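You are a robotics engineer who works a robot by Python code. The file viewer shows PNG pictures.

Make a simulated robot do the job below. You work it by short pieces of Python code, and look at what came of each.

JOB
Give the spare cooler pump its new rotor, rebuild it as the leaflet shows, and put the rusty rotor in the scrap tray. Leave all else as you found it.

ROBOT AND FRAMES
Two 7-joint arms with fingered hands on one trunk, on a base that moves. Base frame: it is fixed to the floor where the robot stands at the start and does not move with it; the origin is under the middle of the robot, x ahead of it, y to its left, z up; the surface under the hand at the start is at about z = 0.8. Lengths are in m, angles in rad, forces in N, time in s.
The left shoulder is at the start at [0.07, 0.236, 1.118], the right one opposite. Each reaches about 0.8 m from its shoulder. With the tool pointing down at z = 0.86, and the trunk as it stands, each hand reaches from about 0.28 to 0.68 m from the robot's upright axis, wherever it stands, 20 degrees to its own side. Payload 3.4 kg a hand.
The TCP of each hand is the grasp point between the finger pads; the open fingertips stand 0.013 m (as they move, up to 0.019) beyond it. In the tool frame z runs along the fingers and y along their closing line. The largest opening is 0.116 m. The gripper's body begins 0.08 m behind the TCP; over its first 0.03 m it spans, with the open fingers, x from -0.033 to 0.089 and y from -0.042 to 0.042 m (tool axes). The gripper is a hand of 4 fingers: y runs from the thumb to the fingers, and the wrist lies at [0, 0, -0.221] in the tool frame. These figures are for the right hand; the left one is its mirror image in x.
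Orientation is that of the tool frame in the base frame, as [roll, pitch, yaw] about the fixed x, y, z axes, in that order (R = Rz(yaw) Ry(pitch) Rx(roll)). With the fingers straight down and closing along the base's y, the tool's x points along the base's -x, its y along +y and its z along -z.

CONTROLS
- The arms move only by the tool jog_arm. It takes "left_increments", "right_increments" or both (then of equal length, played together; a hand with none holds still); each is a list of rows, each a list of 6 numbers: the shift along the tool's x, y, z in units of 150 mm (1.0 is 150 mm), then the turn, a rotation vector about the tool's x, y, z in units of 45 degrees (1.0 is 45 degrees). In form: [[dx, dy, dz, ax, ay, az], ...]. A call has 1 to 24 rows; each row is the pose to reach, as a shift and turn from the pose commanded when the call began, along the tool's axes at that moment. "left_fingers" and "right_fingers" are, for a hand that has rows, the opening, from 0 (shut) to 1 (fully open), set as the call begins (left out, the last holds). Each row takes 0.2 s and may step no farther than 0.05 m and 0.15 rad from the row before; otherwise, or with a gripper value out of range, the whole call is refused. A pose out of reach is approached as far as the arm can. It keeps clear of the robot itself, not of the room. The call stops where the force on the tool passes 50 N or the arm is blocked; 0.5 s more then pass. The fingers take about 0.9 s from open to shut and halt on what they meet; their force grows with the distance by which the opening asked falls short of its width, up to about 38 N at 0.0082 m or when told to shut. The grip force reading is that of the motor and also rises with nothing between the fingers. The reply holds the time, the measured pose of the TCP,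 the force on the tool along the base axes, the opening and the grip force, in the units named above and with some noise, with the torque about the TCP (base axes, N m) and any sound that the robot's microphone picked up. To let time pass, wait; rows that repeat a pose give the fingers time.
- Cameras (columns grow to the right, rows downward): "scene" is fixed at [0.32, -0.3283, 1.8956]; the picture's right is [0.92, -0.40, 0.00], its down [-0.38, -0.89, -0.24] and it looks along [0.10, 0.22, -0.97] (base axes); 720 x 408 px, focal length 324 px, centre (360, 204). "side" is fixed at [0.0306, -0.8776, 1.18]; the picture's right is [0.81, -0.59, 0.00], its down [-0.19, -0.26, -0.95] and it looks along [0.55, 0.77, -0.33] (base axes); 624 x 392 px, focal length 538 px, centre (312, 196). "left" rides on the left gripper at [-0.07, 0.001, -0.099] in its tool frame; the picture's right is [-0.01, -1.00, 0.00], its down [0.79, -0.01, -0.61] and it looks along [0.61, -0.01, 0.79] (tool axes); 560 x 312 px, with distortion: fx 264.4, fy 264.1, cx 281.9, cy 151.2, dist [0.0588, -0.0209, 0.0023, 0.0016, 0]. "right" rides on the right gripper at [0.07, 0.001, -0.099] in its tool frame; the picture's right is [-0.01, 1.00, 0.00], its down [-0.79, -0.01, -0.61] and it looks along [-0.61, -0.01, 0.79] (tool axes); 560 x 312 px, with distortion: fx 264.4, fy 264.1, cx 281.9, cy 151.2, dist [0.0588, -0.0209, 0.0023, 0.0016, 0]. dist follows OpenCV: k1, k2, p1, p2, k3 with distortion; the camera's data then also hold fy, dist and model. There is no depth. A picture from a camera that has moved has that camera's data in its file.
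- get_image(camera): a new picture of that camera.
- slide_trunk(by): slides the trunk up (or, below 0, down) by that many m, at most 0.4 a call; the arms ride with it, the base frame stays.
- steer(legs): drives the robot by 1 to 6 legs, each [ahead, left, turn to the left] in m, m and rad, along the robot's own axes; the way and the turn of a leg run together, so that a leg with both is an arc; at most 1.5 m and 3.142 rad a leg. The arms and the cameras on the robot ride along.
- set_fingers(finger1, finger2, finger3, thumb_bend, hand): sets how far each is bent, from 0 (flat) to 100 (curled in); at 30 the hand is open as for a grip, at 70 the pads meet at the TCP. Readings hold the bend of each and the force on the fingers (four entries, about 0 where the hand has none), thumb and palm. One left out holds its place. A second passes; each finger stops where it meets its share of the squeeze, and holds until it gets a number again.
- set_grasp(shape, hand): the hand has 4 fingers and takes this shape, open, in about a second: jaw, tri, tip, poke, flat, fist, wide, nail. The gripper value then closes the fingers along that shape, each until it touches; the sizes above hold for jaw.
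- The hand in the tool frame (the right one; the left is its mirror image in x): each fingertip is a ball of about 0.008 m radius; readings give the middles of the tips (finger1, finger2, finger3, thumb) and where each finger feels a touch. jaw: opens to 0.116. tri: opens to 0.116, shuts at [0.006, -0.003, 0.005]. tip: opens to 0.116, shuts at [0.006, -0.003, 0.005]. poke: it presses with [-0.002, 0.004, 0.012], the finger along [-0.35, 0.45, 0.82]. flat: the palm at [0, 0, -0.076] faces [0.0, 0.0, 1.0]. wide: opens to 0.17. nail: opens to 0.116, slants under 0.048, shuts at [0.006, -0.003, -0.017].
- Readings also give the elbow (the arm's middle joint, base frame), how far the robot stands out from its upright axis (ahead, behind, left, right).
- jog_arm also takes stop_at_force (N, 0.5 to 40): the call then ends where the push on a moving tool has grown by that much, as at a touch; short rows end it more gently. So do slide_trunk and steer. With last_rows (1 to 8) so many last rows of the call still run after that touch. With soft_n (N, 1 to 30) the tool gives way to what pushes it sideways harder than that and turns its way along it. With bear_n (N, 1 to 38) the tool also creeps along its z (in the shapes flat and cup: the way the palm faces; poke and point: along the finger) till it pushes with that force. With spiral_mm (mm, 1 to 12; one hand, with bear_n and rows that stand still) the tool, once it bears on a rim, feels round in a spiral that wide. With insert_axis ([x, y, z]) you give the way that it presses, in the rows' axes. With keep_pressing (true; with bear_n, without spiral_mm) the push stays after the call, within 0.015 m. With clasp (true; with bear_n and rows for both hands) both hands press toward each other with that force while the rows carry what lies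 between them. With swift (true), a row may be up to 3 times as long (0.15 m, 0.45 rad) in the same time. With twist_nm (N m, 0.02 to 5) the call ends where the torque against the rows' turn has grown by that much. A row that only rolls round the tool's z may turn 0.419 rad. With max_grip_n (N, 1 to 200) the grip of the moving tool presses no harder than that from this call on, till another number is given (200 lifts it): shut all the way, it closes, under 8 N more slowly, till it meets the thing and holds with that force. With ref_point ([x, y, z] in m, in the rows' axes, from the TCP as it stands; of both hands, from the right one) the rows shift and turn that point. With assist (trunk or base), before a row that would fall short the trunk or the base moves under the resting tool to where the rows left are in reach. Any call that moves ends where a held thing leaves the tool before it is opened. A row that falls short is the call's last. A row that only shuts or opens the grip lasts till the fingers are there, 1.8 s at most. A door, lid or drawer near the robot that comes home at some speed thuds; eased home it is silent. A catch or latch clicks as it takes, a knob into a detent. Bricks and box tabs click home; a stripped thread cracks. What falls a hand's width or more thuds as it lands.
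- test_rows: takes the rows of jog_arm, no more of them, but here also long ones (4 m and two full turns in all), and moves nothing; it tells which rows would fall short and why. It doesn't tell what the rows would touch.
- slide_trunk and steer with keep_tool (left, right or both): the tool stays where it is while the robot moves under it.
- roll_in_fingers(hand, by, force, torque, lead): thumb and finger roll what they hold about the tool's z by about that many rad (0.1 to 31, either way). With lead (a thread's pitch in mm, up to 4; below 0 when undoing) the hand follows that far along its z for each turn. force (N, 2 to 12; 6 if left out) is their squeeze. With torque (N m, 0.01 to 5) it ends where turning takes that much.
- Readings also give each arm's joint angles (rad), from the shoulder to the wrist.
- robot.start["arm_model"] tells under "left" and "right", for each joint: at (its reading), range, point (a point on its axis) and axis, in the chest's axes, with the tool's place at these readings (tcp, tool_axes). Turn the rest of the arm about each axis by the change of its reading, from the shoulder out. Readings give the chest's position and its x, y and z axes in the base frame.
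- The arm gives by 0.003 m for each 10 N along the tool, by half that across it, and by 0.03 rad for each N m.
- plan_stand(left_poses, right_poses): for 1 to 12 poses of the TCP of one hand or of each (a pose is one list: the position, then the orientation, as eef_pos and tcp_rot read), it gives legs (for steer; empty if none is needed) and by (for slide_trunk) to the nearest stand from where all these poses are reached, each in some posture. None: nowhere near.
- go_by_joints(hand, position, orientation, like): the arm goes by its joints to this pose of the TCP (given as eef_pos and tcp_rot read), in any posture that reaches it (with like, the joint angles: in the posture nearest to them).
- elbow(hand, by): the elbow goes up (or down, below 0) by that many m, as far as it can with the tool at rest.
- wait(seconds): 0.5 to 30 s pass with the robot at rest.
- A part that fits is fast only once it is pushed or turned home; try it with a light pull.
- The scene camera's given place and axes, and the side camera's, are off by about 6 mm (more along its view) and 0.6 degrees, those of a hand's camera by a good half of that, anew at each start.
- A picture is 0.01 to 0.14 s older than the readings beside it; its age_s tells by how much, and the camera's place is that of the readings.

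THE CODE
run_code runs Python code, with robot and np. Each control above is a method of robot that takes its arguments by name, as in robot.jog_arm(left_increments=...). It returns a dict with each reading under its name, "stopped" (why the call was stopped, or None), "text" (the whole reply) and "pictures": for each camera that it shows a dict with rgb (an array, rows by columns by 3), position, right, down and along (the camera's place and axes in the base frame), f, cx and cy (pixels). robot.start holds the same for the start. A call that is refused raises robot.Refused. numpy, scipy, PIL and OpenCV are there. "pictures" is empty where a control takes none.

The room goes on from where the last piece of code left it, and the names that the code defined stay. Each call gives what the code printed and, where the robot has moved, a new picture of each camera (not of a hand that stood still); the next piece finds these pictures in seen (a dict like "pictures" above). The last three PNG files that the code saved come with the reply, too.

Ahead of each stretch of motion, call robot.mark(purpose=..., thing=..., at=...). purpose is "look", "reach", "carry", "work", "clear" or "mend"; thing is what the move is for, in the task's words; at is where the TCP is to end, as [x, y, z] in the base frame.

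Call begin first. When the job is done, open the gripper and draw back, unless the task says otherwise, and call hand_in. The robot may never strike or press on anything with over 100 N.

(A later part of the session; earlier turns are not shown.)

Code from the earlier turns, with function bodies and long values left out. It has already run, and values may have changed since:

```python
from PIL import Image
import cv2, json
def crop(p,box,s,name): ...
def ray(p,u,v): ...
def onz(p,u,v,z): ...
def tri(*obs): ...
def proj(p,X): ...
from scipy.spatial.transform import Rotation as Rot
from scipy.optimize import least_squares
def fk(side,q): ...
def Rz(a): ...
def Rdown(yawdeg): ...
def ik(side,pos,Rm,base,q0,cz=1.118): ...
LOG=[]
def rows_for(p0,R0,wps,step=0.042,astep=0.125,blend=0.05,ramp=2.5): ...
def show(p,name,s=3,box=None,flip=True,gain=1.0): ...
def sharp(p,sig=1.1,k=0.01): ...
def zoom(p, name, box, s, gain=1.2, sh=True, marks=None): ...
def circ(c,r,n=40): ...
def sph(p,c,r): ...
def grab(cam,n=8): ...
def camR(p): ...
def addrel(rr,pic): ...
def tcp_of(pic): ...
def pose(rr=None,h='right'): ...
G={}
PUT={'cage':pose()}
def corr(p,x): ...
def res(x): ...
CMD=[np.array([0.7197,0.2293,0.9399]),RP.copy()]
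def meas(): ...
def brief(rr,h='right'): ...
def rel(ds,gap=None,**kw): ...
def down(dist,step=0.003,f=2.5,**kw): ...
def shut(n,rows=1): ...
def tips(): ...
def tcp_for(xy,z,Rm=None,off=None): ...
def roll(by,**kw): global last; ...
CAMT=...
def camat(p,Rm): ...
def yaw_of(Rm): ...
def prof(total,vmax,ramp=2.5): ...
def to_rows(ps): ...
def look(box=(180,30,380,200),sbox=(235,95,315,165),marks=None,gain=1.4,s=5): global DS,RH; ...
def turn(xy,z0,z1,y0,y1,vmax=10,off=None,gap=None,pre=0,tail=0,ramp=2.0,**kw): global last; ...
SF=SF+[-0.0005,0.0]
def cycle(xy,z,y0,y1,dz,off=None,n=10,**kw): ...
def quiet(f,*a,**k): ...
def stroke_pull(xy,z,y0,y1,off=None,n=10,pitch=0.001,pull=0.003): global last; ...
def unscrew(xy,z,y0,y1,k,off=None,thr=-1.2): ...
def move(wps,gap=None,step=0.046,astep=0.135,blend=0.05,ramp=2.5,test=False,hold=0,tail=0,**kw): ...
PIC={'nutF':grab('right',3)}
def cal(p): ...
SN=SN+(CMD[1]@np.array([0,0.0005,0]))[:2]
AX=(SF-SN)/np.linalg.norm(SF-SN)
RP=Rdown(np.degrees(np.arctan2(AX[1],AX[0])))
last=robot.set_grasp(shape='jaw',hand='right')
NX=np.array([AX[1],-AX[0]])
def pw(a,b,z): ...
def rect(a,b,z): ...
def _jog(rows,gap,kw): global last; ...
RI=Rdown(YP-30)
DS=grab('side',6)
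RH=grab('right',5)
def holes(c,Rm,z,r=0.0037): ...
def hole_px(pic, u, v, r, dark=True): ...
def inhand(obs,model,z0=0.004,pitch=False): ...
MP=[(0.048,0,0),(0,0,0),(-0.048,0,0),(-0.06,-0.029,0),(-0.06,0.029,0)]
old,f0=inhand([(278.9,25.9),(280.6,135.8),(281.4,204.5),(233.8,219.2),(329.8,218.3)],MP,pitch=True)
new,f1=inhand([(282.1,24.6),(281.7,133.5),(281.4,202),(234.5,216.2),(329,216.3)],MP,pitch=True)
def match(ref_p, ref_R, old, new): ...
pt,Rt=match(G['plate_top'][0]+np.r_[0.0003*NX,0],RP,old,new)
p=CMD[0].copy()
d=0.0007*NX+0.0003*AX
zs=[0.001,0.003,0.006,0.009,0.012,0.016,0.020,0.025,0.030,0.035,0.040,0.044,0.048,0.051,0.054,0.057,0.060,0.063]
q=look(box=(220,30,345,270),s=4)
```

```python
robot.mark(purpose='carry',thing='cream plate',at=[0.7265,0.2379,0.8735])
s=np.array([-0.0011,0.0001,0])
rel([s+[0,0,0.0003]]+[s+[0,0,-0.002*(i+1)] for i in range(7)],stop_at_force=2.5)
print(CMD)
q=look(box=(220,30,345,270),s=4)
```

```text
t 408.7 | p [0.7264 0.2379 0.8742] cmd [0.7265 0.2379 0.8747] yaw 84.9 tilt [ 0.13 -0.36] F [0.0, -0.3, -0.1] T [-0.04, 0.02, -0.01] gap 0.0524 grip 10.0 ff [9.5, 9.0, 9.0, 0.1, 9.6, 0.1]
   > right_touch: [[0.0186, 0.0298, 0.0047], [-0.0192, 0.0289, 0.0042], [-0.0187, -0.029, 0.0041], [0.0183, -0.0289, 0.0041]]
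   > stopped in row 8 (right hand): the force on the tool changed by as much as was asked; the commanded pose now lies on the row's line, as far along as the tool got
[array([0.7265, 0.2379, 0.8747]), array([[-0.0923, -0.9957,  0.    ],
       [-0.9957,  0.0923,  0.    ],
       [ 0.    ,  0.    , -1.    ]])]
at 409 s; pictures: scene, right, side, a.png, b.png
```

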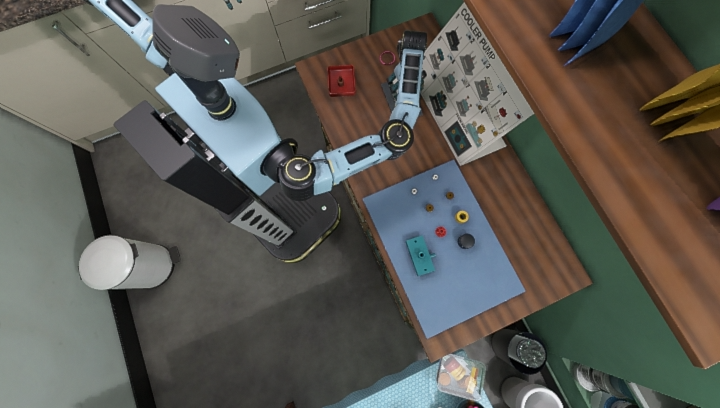

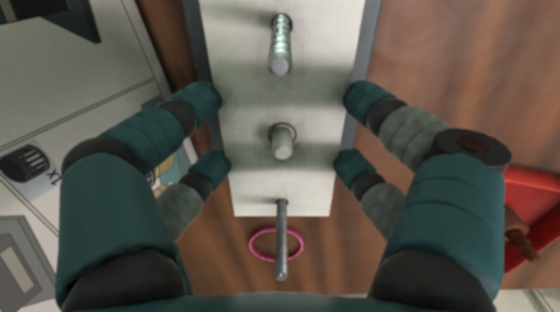

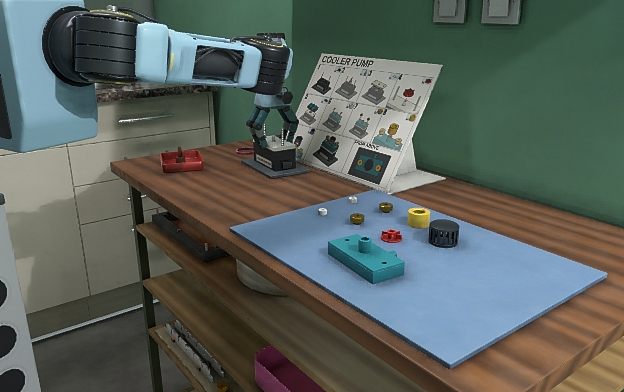

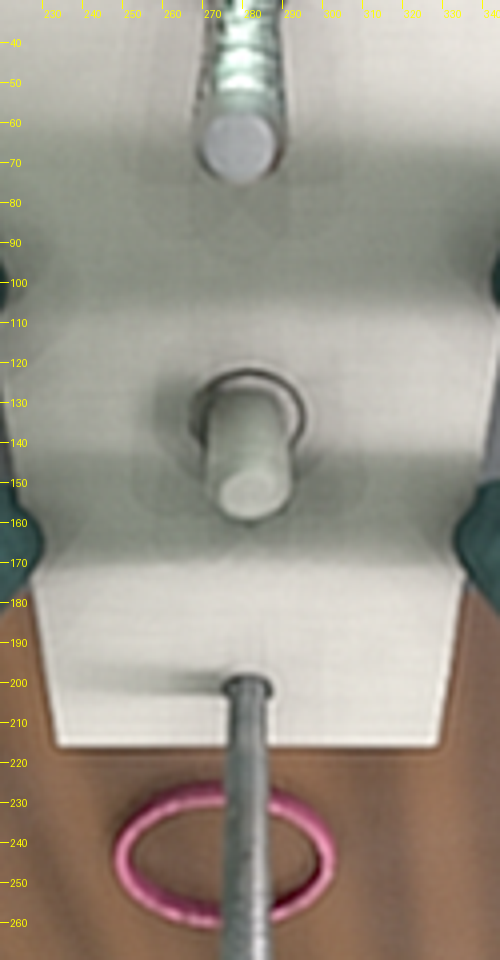

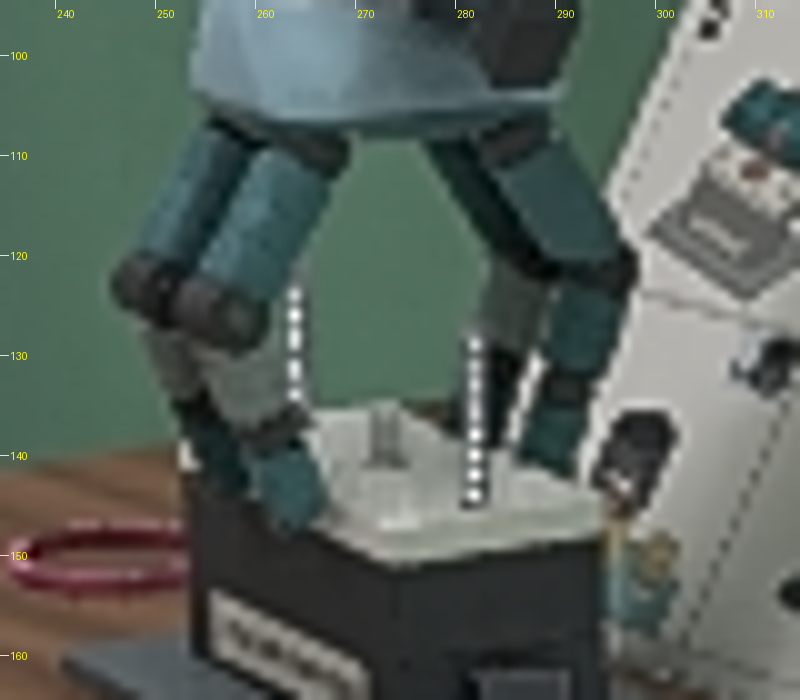

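```python
print('shaft',onz(q,281.3,153,0.884),'nearstud',onz(q,279.4,66,0.912))
PIC['plate_seated']=RH;G['plate_seated']=(CMD[0].copy(),CMD[1].copy())
zoom(q,'c.png',(250,230,310,300),10)
SC=grab('scene',6)
mk=[circ((0.638,-0.272,0.812),0.017),[(0.705,-0.095,0.812)],[(0.615,-0.11,0.812)],[(0.635,-0.185,0.82)],[(0.72,-0.172,0.82)],[(0.725,-0.255,0.83)],[(0.701,-0.336,0.83)],[(0.535,-0.318,0.83)]]
zoom(DS,'a.png',(305,185,475,290),6,marks=mk)
zoom(SC,'b.png',(390,160,500,285),7,marks=mk)
print(PUT); print({k:(v if not isinstance(v,tuple) else v[0]) for k,v in G.items()}); print(PIC.keys())
```

```text
shaft [0.7257 0.2379 0.884 ] nearstud [0.7215 0.1901 0.912 ]
{'cage': (array([ 0.7012, -0.3369,  0.8263]), array([[-0.0308, -0.9995, -0.    ],
       [-0.9995,  0.0308, -0.0016],
       [ 0.0016, -0.    , -1.    ]])), 'sponge': (array([ 0.725 , -0.255 ,  0.8226]), array([[ 0.019 ,  0.0178,  0.0041],
       [-0.0194,  0.0154,  0.0042],
       [-0.0184, -0.0161,  0.0037],
       [ 0.019 , -0.0156,  0.0044]])), 'nutF': (array([ 0.6356, -0.166 ,  0.8229]), array([[ 0.0196,  0.0174,  0.0036],
       [-0.0186,  0.0074,  0.0046],
       [-0.0193, -0.004 ,  0.0049],
       [ 0.018 , -0.019 ,  0.0038]])), 'nutN': (array([ 0.7194, -0.1918,  0.8224]), array([[ 0.0198,  0.0063,  0.0045],
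       [-0.0185,  0.0166,  0.004 ],
       [-0.0185, -0.0185,  0.0043],
       [ 0.0177, -0.0047,  0.0051]])), 'spN': (array([ 0.7044, -0.114 ,  0.799 ]), array([[ 0.0189,  0.007 , -0.0181],
       [-0.019 ,  0.0128, -0.0181],
       [-0.019 , -0.0127, -0.0179],
       [ 0.0179, -0.0059, -0.0179]])), 'spF': (array([ 0.6156, -0.091 ,  0.8007]), array([[ 0.0191,  0.0137, -0.0168],
       [-0.019 ,  0.0066, -0.0182],
       [-0.0191, -0.0062, -0.018 ],
       [ 0.0175, -0.012 , -0.018 ]])), 'cover': (array([ 0.535, -0.33 ,  0.824]), array([[ 0.0194,  0.0344,  0.0051],
       [-0.0196,  0.0349,  0.0036],
       [-0.0191, -0.0328,  0.0041],
       [ 0.0192, -0.0327,  0.0042]]), array([[-0.1034, -0.9946,  0.    ],
       [-0.9946,  0.1034,  0.    ],
       [ 0.    ,  0.    , -1.    ]])), 'imp': (array([ 0.638 , -0.272 ,  0.8227]), array([[ 0.0194,  0.011 ,  0.0023],
       [-0.0194,  0.0092,  0.0027],
       [-0.0191, -0.0097,  0.0034],
       [ 0.0209, -0.0069,  0.0011]]), array([[-0.5869, -0.8097,  0.    ],
       [-0.8097,  0.5869,  0.    ],
       [ 0.    ,  0.    , -1.    ]])), 'plate': (array([ 0.535, -0.165,  0.822]), array([[ 0.0193,  0.0338,  0.0037],
       [-0.0183,  0.0341,  0.0045],
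       [-0.019 , -0.0339,  0.0047],
       [ 0.0197, -0.0333,  0.004 ]]), array([[-0.1034, -0.9946,  0.    ],
       [-0.9946,  0.1034,  0.    ],
       [ 0.    ,  0.    , -1.    ]]))}
{'cap': (array([0.7202, 0.2283, 0.9087]), array([[-0.0291, -0.9996, -0.0029],
       [-0.9996,  0.0291,  0.0039],
       [-0.0038,  0.003 , -1.    ]])), 'sponge': array([0.7197, 0.2308, 0.906 ]), 'spN': array([0.719 , 0.1698, 0.8818]), 'spF': array([0.7324, 0.304 , 0.8817]), 'cover': array([0.7241, 0.2254, 0.886 ]), 'cover_top': array([0.7251, 0.2253, 0.938 ]), 'imp': array([0.7252, 0.2369, 0.8842]), 'plate': array([0.7253, 0.2378, 0.8715]), 'plate_top': array([0.726 , 0.2378, 0.9305]), 'rot': array([0.7434, 0.2438, 0.8815]), 'rot_up': array([0.7434, 0.2438, 0.9115]), 'plate_seated': array([0.7265, 0.2379, 0.8747])}
dict_keys(['nutF', 'nutN', 'spN_hold', 'spN', 'spF_hold', 'spF', 'cover_hold', 'cover_top', 'cover', 'imp_above', 'imp_hold', 'imp_up', 'imp', 'plate_above', 'plate_hold', 'plate_top', 'plate', 'rot_above', 'rot_open', 'rot_up', 'new_grip', 'plate_seated'])
at 409 s; pictures: c.png, a.png, b.png
```

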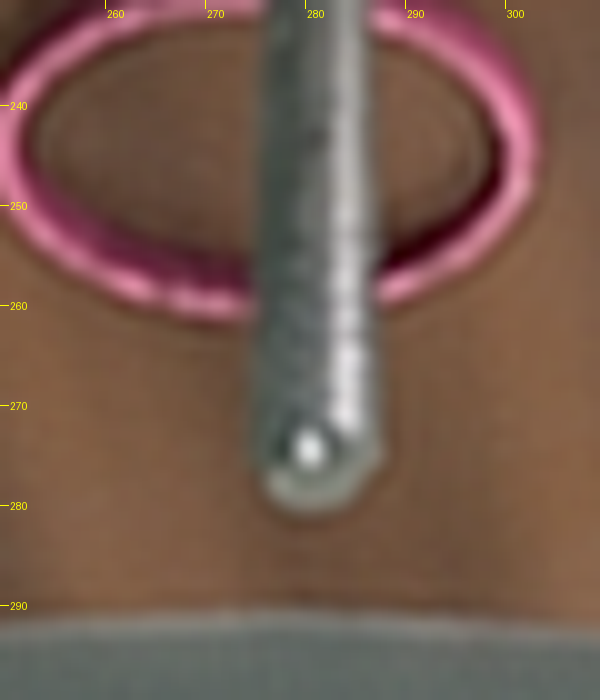

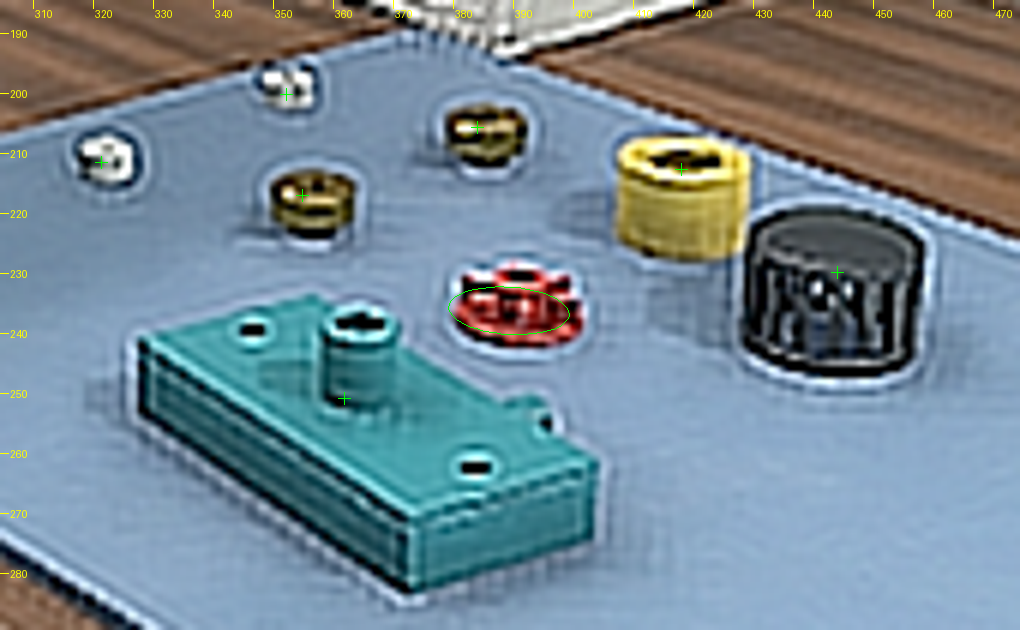

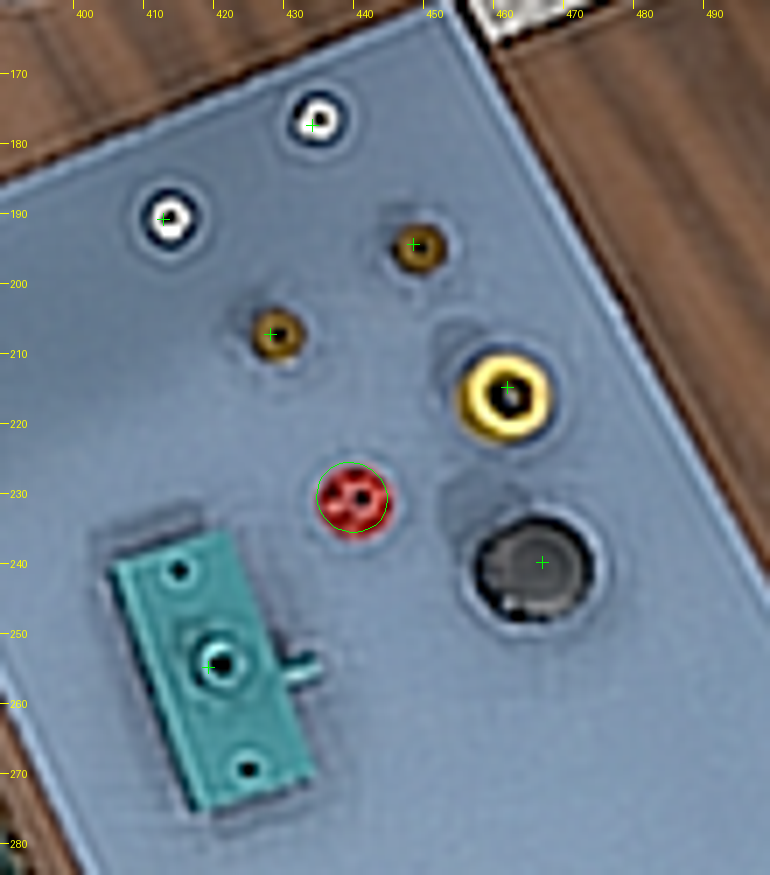

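```python
print('farstud',onz(q,280.8,274.5,0.912))
robot.mark(purpose='clear',thing='cream plate',at=[0.7265,0.2379,0.945])
p=CMD[0].copy()
move([(np.r_[p[:2],0.945],CMD[1])],gap=0.074,hold=2)
PL_after=grab('right',4);G['pl_after']=(CMD[0].copy(),CMD[1].copy())
robot.mark(purpose='reach',thing='red impeller',at=[0.638,-0.272,0.8227])
move([(np.array([0.70,0.10,0.95]),Rdown(78)),(np.array([0.638,-0.272,0.91]),RI),(np.array([0.638,-0.272,0.852]),RI)],gap=0.044,step=0.06,swift=True)
q=look(box=(220,50,345,180),s=7,marks=[circ((0.638,-0.272,0.81),0.018),[(0.638,-0.272,0.821)]])
qq=camat(*G['pl_after']);qq['rgb']=PL_after['rgb']
zoom(qq,'c.png',(220,20,345,190),6,marks=[[np.r_[SN,0.912]],[np.r_[SF,0.912]],[(0.7257,0.2379,0.884)]])
```

```text
farstud [0.7308 0.2854 0.912 ]
t 411.0 | p [0.7269 0.2386 0.944 ] cmd [0.7265 0.2379 0.945 ] yaw 84.8 tilt [ 0.2  -0.34] F [-0.5, -0.3, -0.2] T [0.03, 0.01, 0.01] gap 0.0732 grip 0.1 ff [0.0, 0.0, 0.1, 0.0, 0.0, 0.0]
t 414.5 | p [ 0.6413 -0.272   0.8522] cmd [ 0.638 -0.272  0.852] yaw 54.2 tilt [ 0.26 -0.29] F [0.0, 0.4, 0.5] T [-0.01, -0.01, -0.01] gap 0.0443 grip 0.1 ff [0.1, 0.1, 0.1, 0.0, 0.0, 0.0]
at 415 s; pictures: scene, right, side, a.png, b.png, c.png
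```

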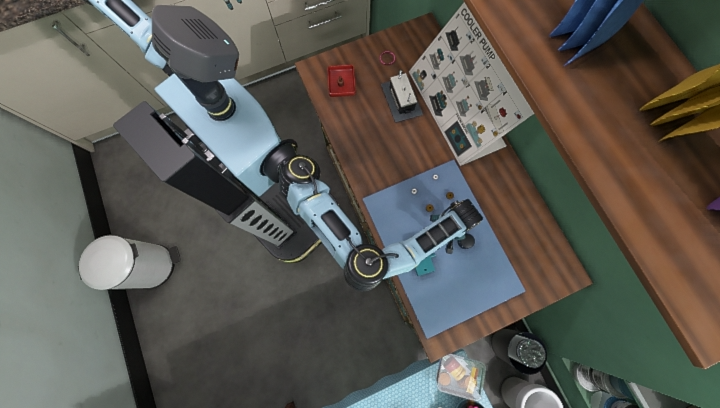

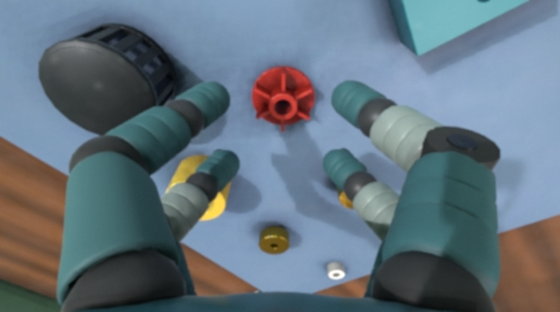

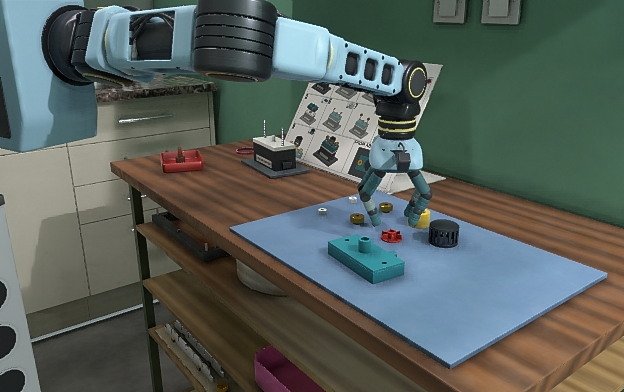

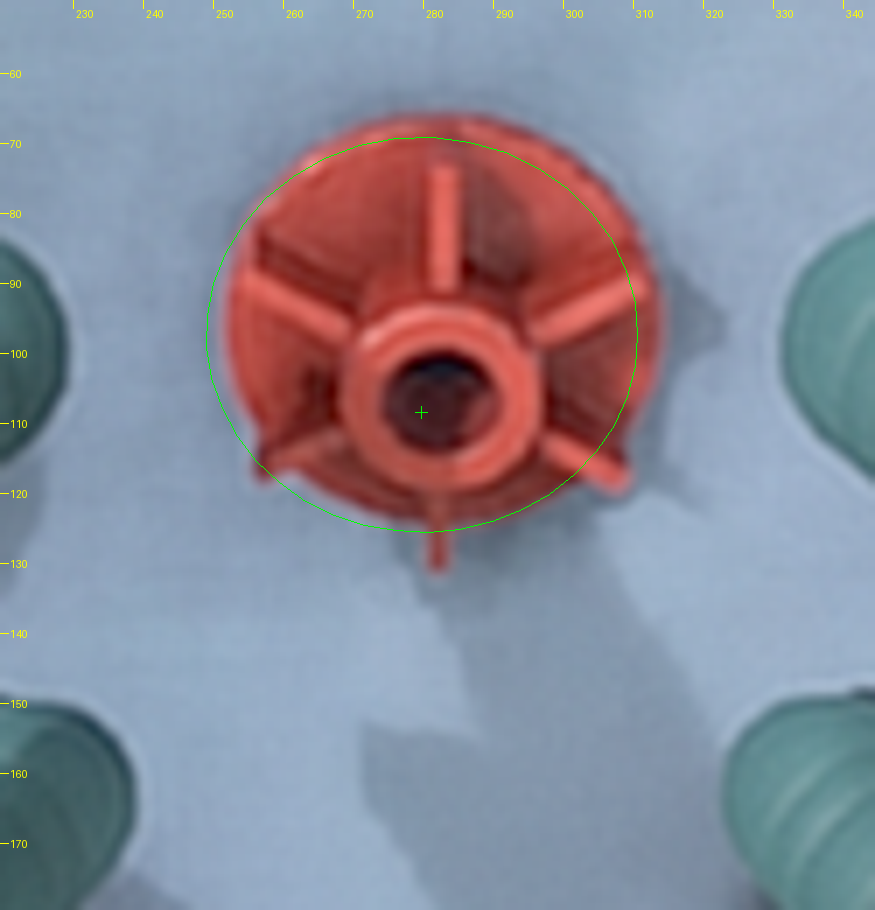

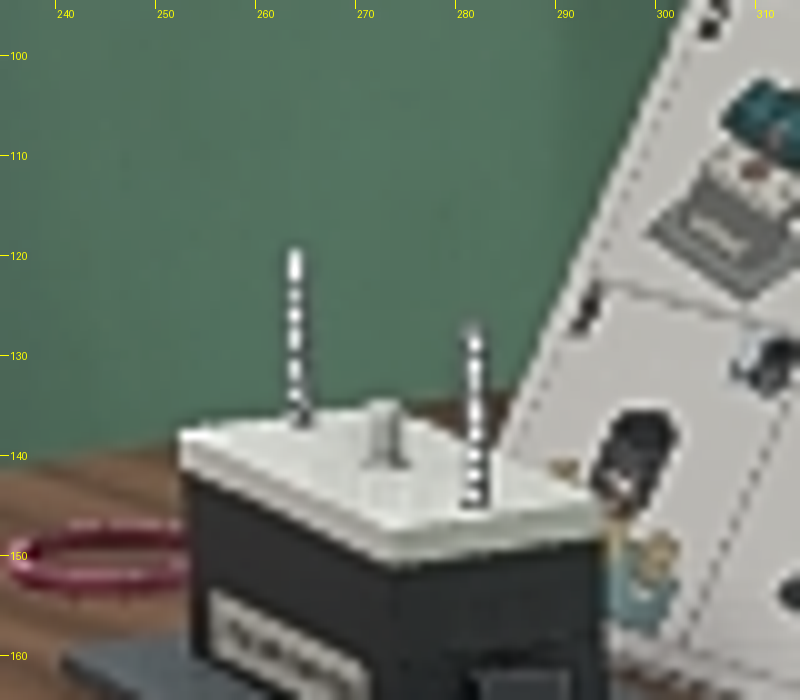

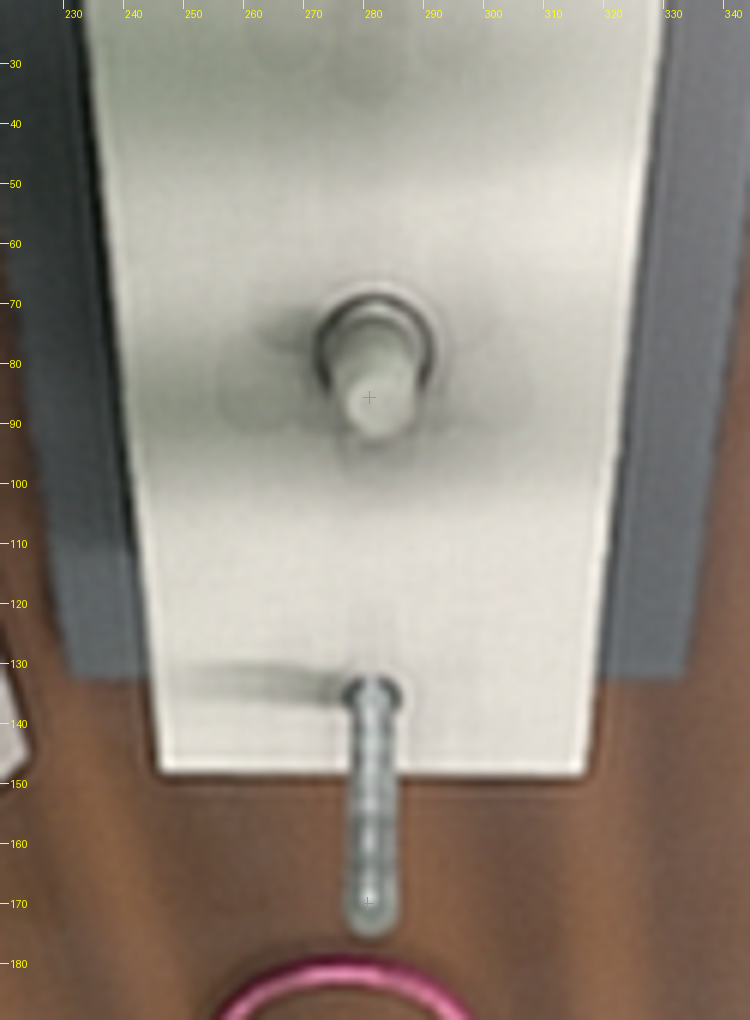

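```python
ims=[]
for k in ('imp_hold','imp_up','imp'):
    zoom(PIC[k],'t.png',(215,70,345,200),4);ims.append(Image.open('t.png').copy())
W=Image.new('RGB',(520*3,520))
for i,im in enumerate(ims):W.paste(im,(520*i,0))
W.save('a.png')
print(onz(q,282.3,106.5,0.821),onz(q,282.8,95,0.81))
for l in LOG[-60:]:
    pass
```

```text
[ 0.6362 -0.2721  0.821 ] [ 0.6349 -0.2732  0.81  ]
at 415 s; pictures: t.png, a.png
```

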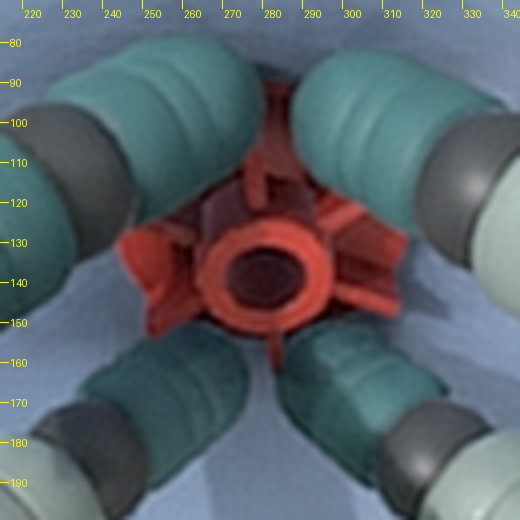

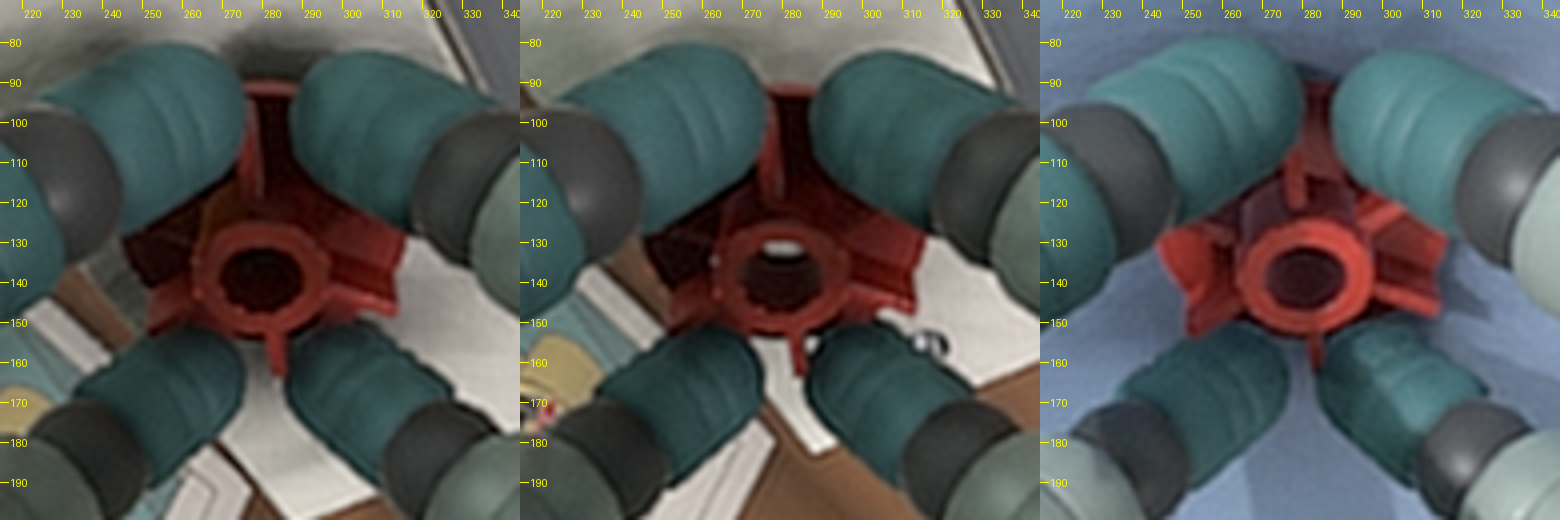

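```python
c=np.array([0.6361,-0.2724])
robot.mark(purpose='reach',thing='red impeller',at=[c[0],c[1],0.8227])
move([(np.r_[c,0.83],RI)],gap=0.036)
down(0.0073,0.0025,2.5)
shut(8)
q=look(box=(215,70,345,200),s=6,marks=[[(c[0],c[1],0.821)]])
print(tips())
```

```text
t 415.5 | p [ 0.6377 -0.2719  0.8299] cmd [ 0.6361 -0.2724  0.83  ] yaw 54.2 tilt [ 0.22 -0.29] F [0.1, -0.7, -0.3] T [-0.01, 0.02, 0.03] gap 0.0331 grip 0.1 ff [0.0, 0.0, 0.0, 0.1, 0.0, 0.1]
t 416.6 | p [ 0.6387 -0.2724  0.8222] cmd [ 0.6361 -0.2724  0.8227] yaw 54.2 tilt [ 0.26 -0.24] F [0.6, 0.8, 1.0] T [-0.03, -0.03, -0.01] gap 0.0352 grip 0.1 ff [0.0, 0.3, 0.0, 0.0, 0.0, 0.0]
t 418.4 | p [ 0.6381 -0.2726  0.8227] cmd [ 0.6361 -0.2724  0.8227] yaw 54.2 tilt [ 0.27 -0.25] F [0.2, 0.3, 2.4] T [0.01, 0.0, 0.0] gap 0.0028 grip 7.8 ff [6.8, 7.1, 5.9, 0.0, 6.2, 0.1]
   > right_mean force: [-0.08, 0.14, 1.25]
   > right_touch: [[0.0144, 0.0124, 0.0147], [-0.0139, 0.0107, 0.0142], [-0.0135, -0.0128, 0.0152], [0.0139, -0.0106, 0.0138]]
[[ 0.0188  0.0111  0.0053]
 [-0.0187  0.011   0.0054]
 [-0.0193 -0.0112  0.0051]
 [ 0.0185 -0.0098  0.0056]]
at 418 s; pictures: scene, right, side, a.png, b.png
```

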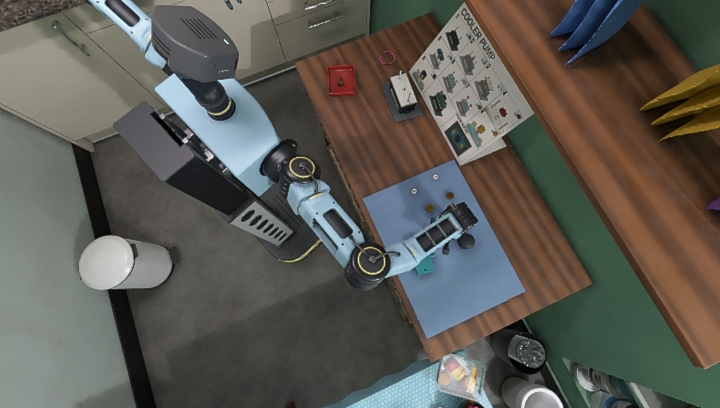

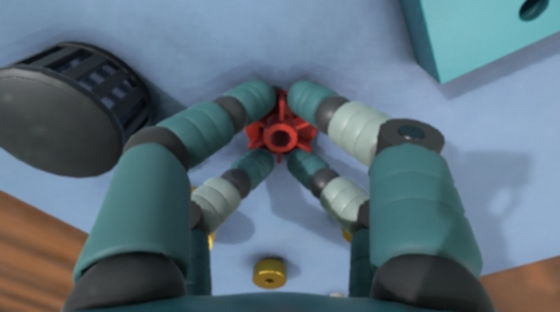

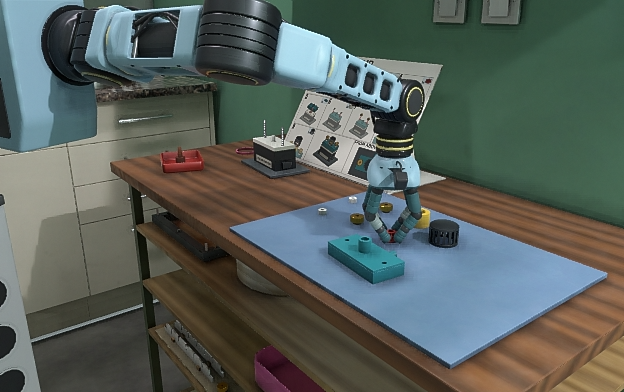

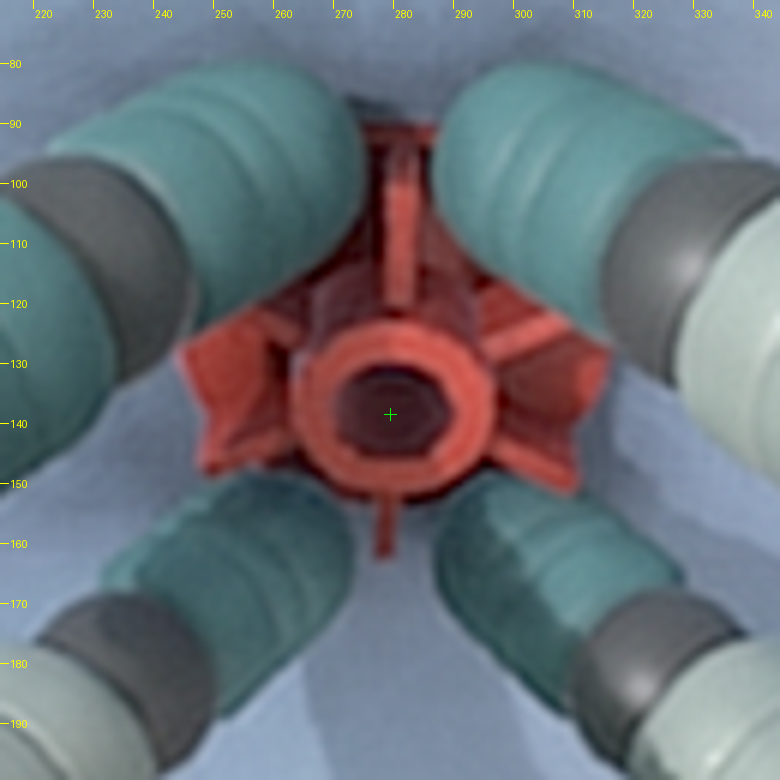

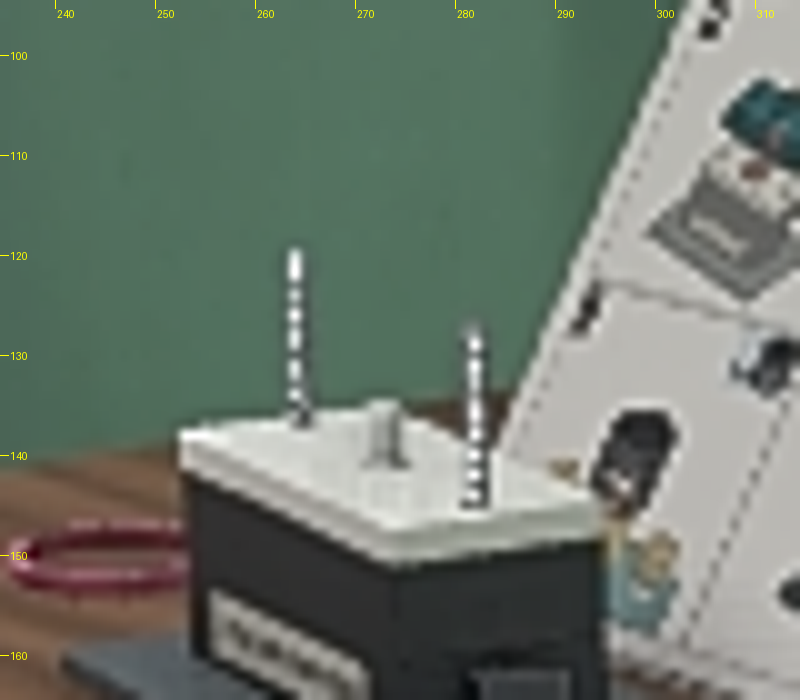

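```python
robot.mark(purpose='carry',thing='red impeller',at=[0.7254,0.2374,0.8842])
c2=np.array([0.7254,0.2374])
move([(np.r_[c,0.90],RI),(np.array([0.70,0.08,0.955]),RI),(np.r_[c2,0.955],RI,0.02),(np.r_[c2,0.935],RI)],step=0.055,swift=True)
q=look(box=(215,50,345,200),s=6,marks=[circ((0.7257,0.2379,0.884),0.0032),circ((0.7257,0.2379,0.868),0.0065),[np.r_[SN,0.912]],[np.r_[SF,0.912]]])
print(tips())
```

```text
t 421.6 | p [0.7261 0.2391 0.9329] cmd [0.7254 0.2374 0.935 ] yaw 54.2 tilt [ 0.24 -0.46] F [0.5, -0.1, 0.2] T [0.02, 0.02, 0.04] gap 0.0018 grip 7.8 ff [7.8, 8.5, 9.5, 0.0, 9.1, 0.1]
   > right_touch: [[0.0146, 0.0103, 0.0147], [-0.0143, 0.0109, 0.0139], [-0.0151, -0.0131, 0.0142], [0.0161, -0.0044, 0.0095]]
[[ 0.0197  0.0094  0.0051]
 [-0.0193  0.0102  0.0051]
 [-0.0193 -0.0112  0.0051]
 [ 0.0193 -0.006   0.0042]]
at 422 s; pictures: scene, right, side, a.png, b.png
```

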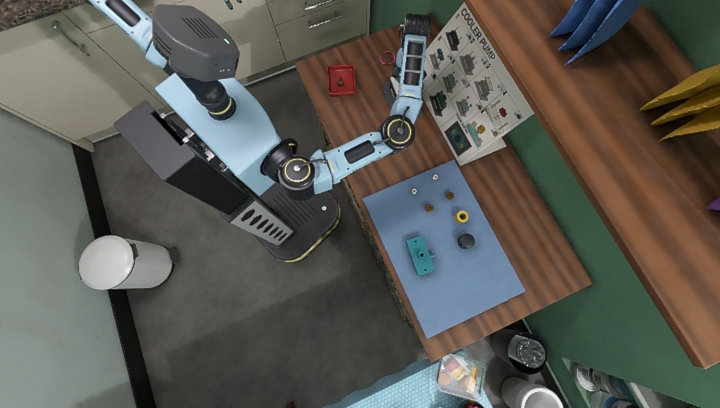

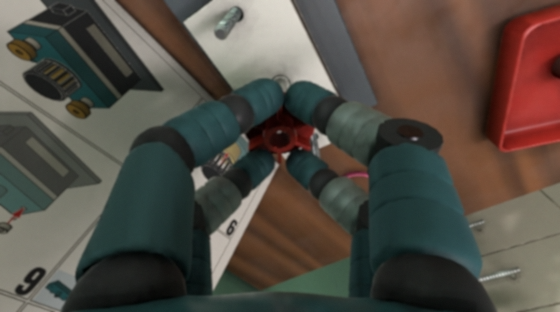

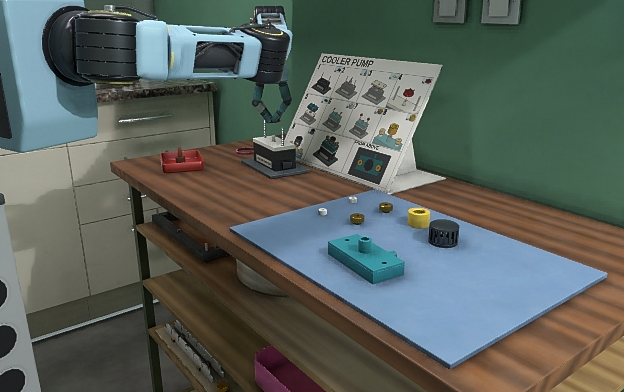

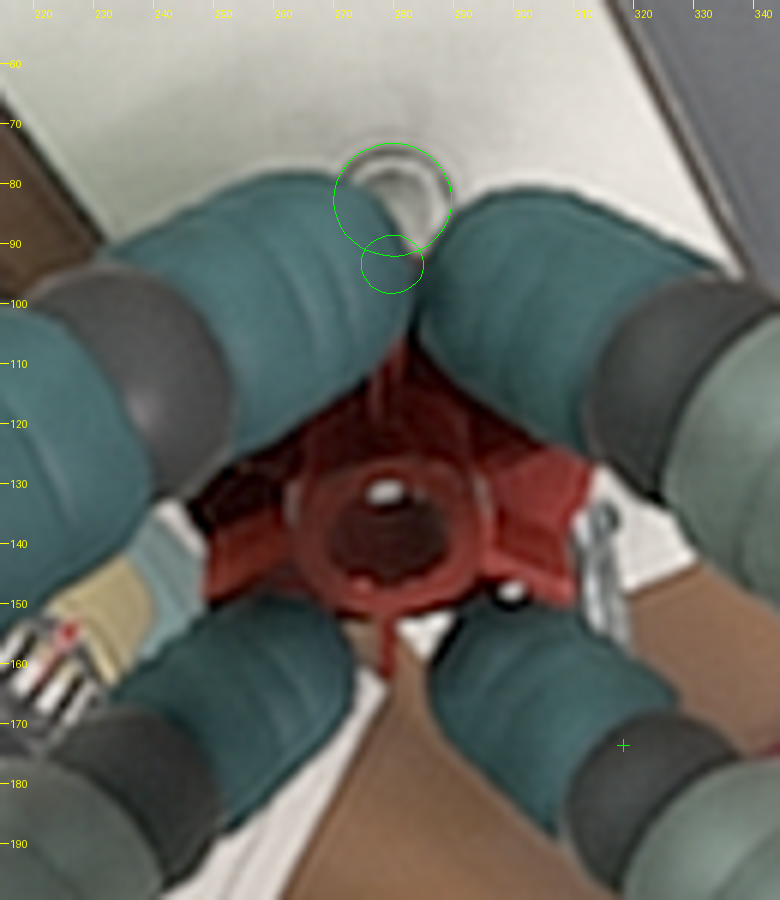

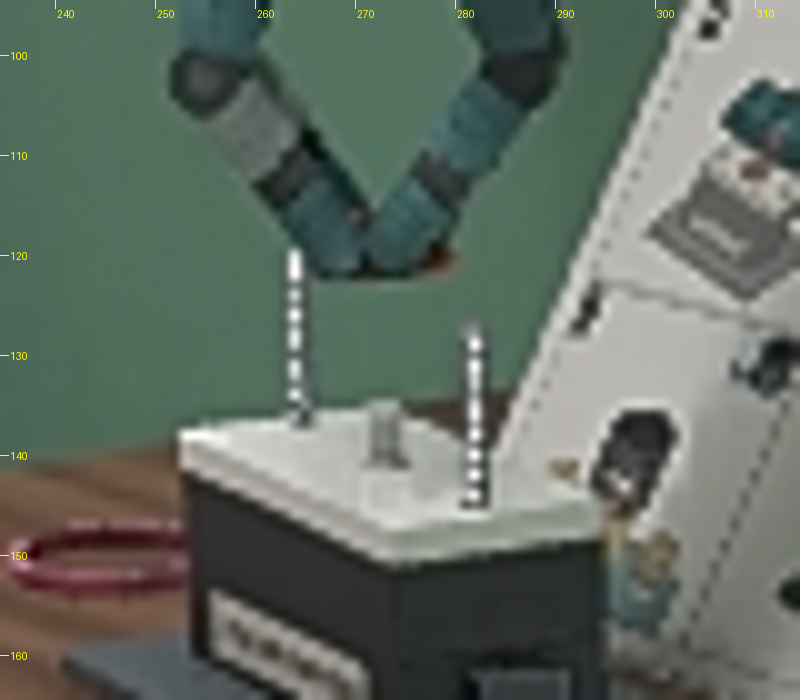

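```python
h=onz(CAMT,278.7,138.8,0.0017);print(h)
tgt=np.array([0.7256,0.2378])-(RI@np.r_[h[:2],0])[:2];print(tgt)
move([(np.r_[tgt,0.905],RI)],step=0.02)
q=look(box=(205,10,345,200),s=5,marks=[[np.r_[0.7215,0.1901,0.912]],circ((0.7215,0.1901,0.868),0.0035)])
```

```text
[-0.0001 -0.0004  0.0017]
[0.7252 0.238 ]
t 422.8 | p [0.7273 0.2397 0.9117] cmd [0.7252 0.238  0.9122] yaw 54.2 tilt [ 0.25 -0.25] F [-0.1, 0.8, 0.1] T [0.04, 0.04, 0.03] gap 0.0007 grip 4.8 ff [0.0, 0.0, 0.0, 0.0, 0.0, 0.0]
   > stopped in row 3 (right hand): the held thing left the tool; the commanded pose is now the measured one
at 423 s; pictures: scene, right, side, a.png, b.png
```

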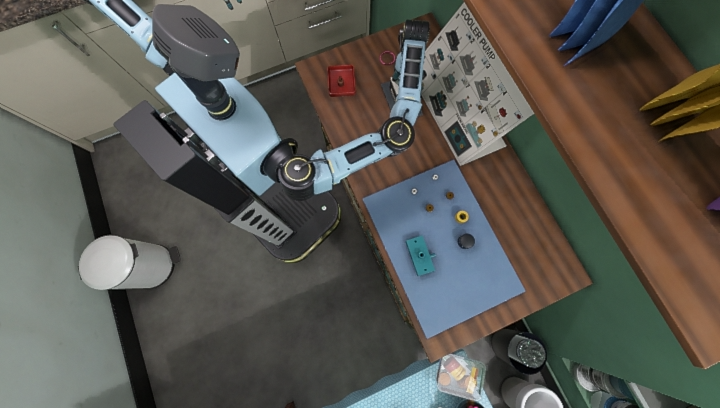

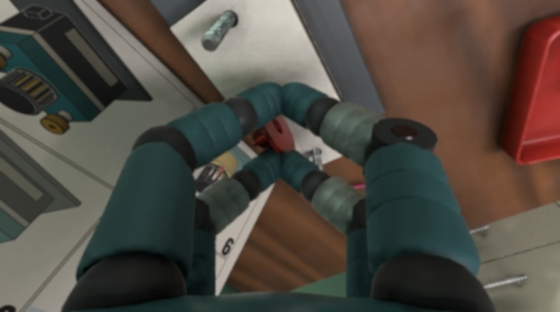

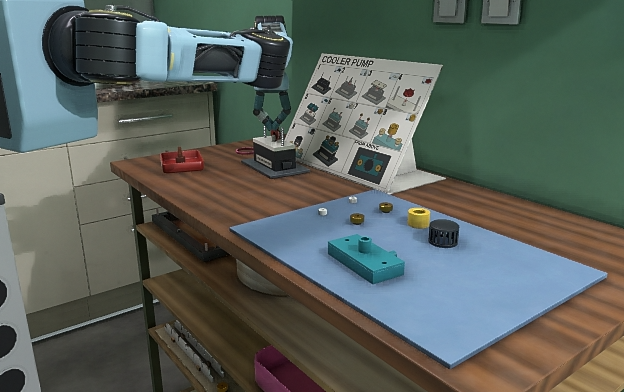

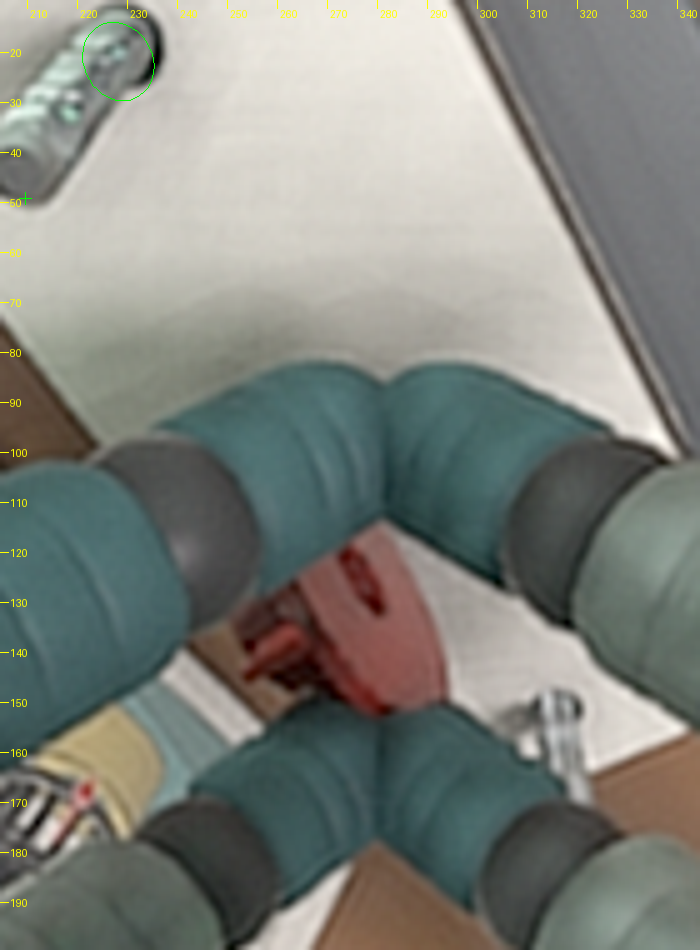

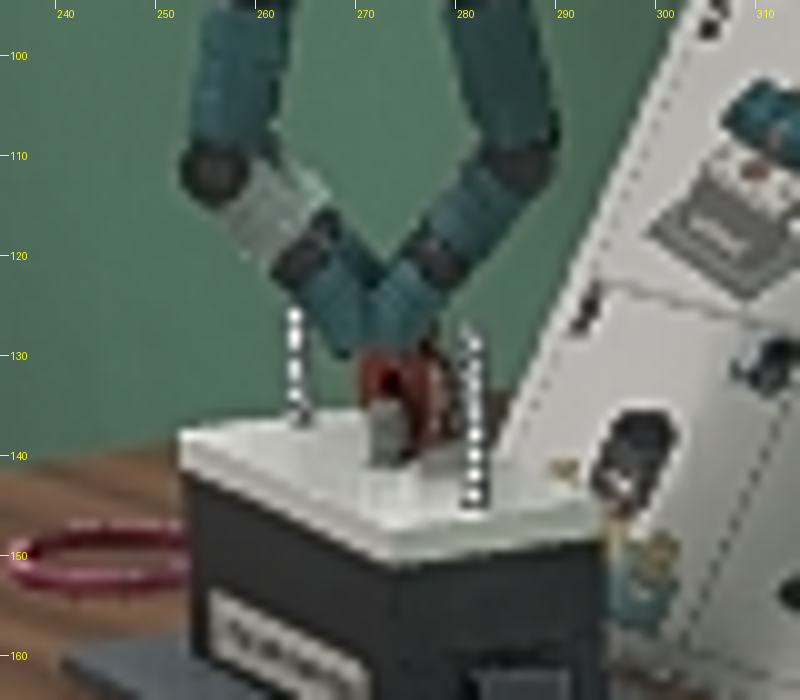

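```python
q=look(box=(225,95,325,175),s=9,gain=2.0,sbox=(250,110,300,155))
DS=grab('side',12);zoom(DS,'b.png',(255,115,295,150),22,gain=1.6)
SC=grab('scene',8);zoom(SC,'c.png',(375,55,440,130),10,gain=1.5)
r=robot.get_image(camera='left');print(r['time'] if 'time' in r else r.keys())
print(last['text'])
```

```text
dict_keys(['stopped', 'text', 'taken', 'pictures'])
time: 422.8
left_eef_pos: [0.2625, 0.7267, 1.02]
left_tcp_rot: [-3.141, -0.003, -2.759]
left_ft_force: [-1.4, 0.7, -0.2]
left_torque: [0.0, 0.01, 0.03]
left_finger_gap: 0.1159
left_gripper_force: 0.1
left_shape: jaw
left_bend: [30.0, 30.0, 30.0, 30.0]
left_finger forces: [0.0, 0.0, 0.1, 0.0, 0.0, 0.0]
left_fingertips: [[-0.0189, 0.0663, 0.0052], [0.0195, 0.0663, 0.0054], [0.0195, -0.067, 0.0042], [-0.0183, -0.0658, 0.0045]]
left_joint angles: [0.531, 2.08, -0.459, 1.944, -1.119, 1.529, -1.454]
left_elbow: [-0.0292, 0.6192, 1.2454]
right_eef_pos: [0.7276, 0.2398, 0.9119]
right_tcp_rot: [-3.135, 0.001, -2.196]
right_ft_force: [-0.1, 0.8, 0.1]
right_torque: [0.04, 0.04, 0.03]
right_finger_gap: 0.0007
right_gripper_force: 4.8
right_shape: jaw
right_bend: [71.0, 72.0, 72.0, 72.0]
right_finger forces: [0.0, 0.0, 0.0, 0.0, 0.0, 0.0]
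right_fingertips: [[0.0189, 0.006, 0.0037], [-0.019, 0.005, 0.0032], [-0.0189, -0.0054, 0.0033], [0.019, -0.0048, 0.0028]]
right_joint angles: [1.426, 0.401, -1.272, 1.11, -1.808, 1.723, 1.677]
right_elbow: [0.5478, -0.0074, 1.0903]
right joints allow a turn about the tool's z of: [1.396, -4.538]
trunk travel left (down, up): [-0.631, 0.309]
robot x, y, heading: [0.1265, 0.164, 0.378]
stands out: [0.637, 0.263, 0.552, 0.39]
chest position: [0.1268, 0.1641, 1.1225]
chest axes: [[0.9277, 0.3732, -0.0026], [-0.3732, 0.9277, -0.001], [0.002, 0.0019, 1.0]]
stopped in row 3 (right hand): the held thing left the tool; the commanded pose is now the measured one
at 423 s; pictures: a.png, b.png, c.png
```

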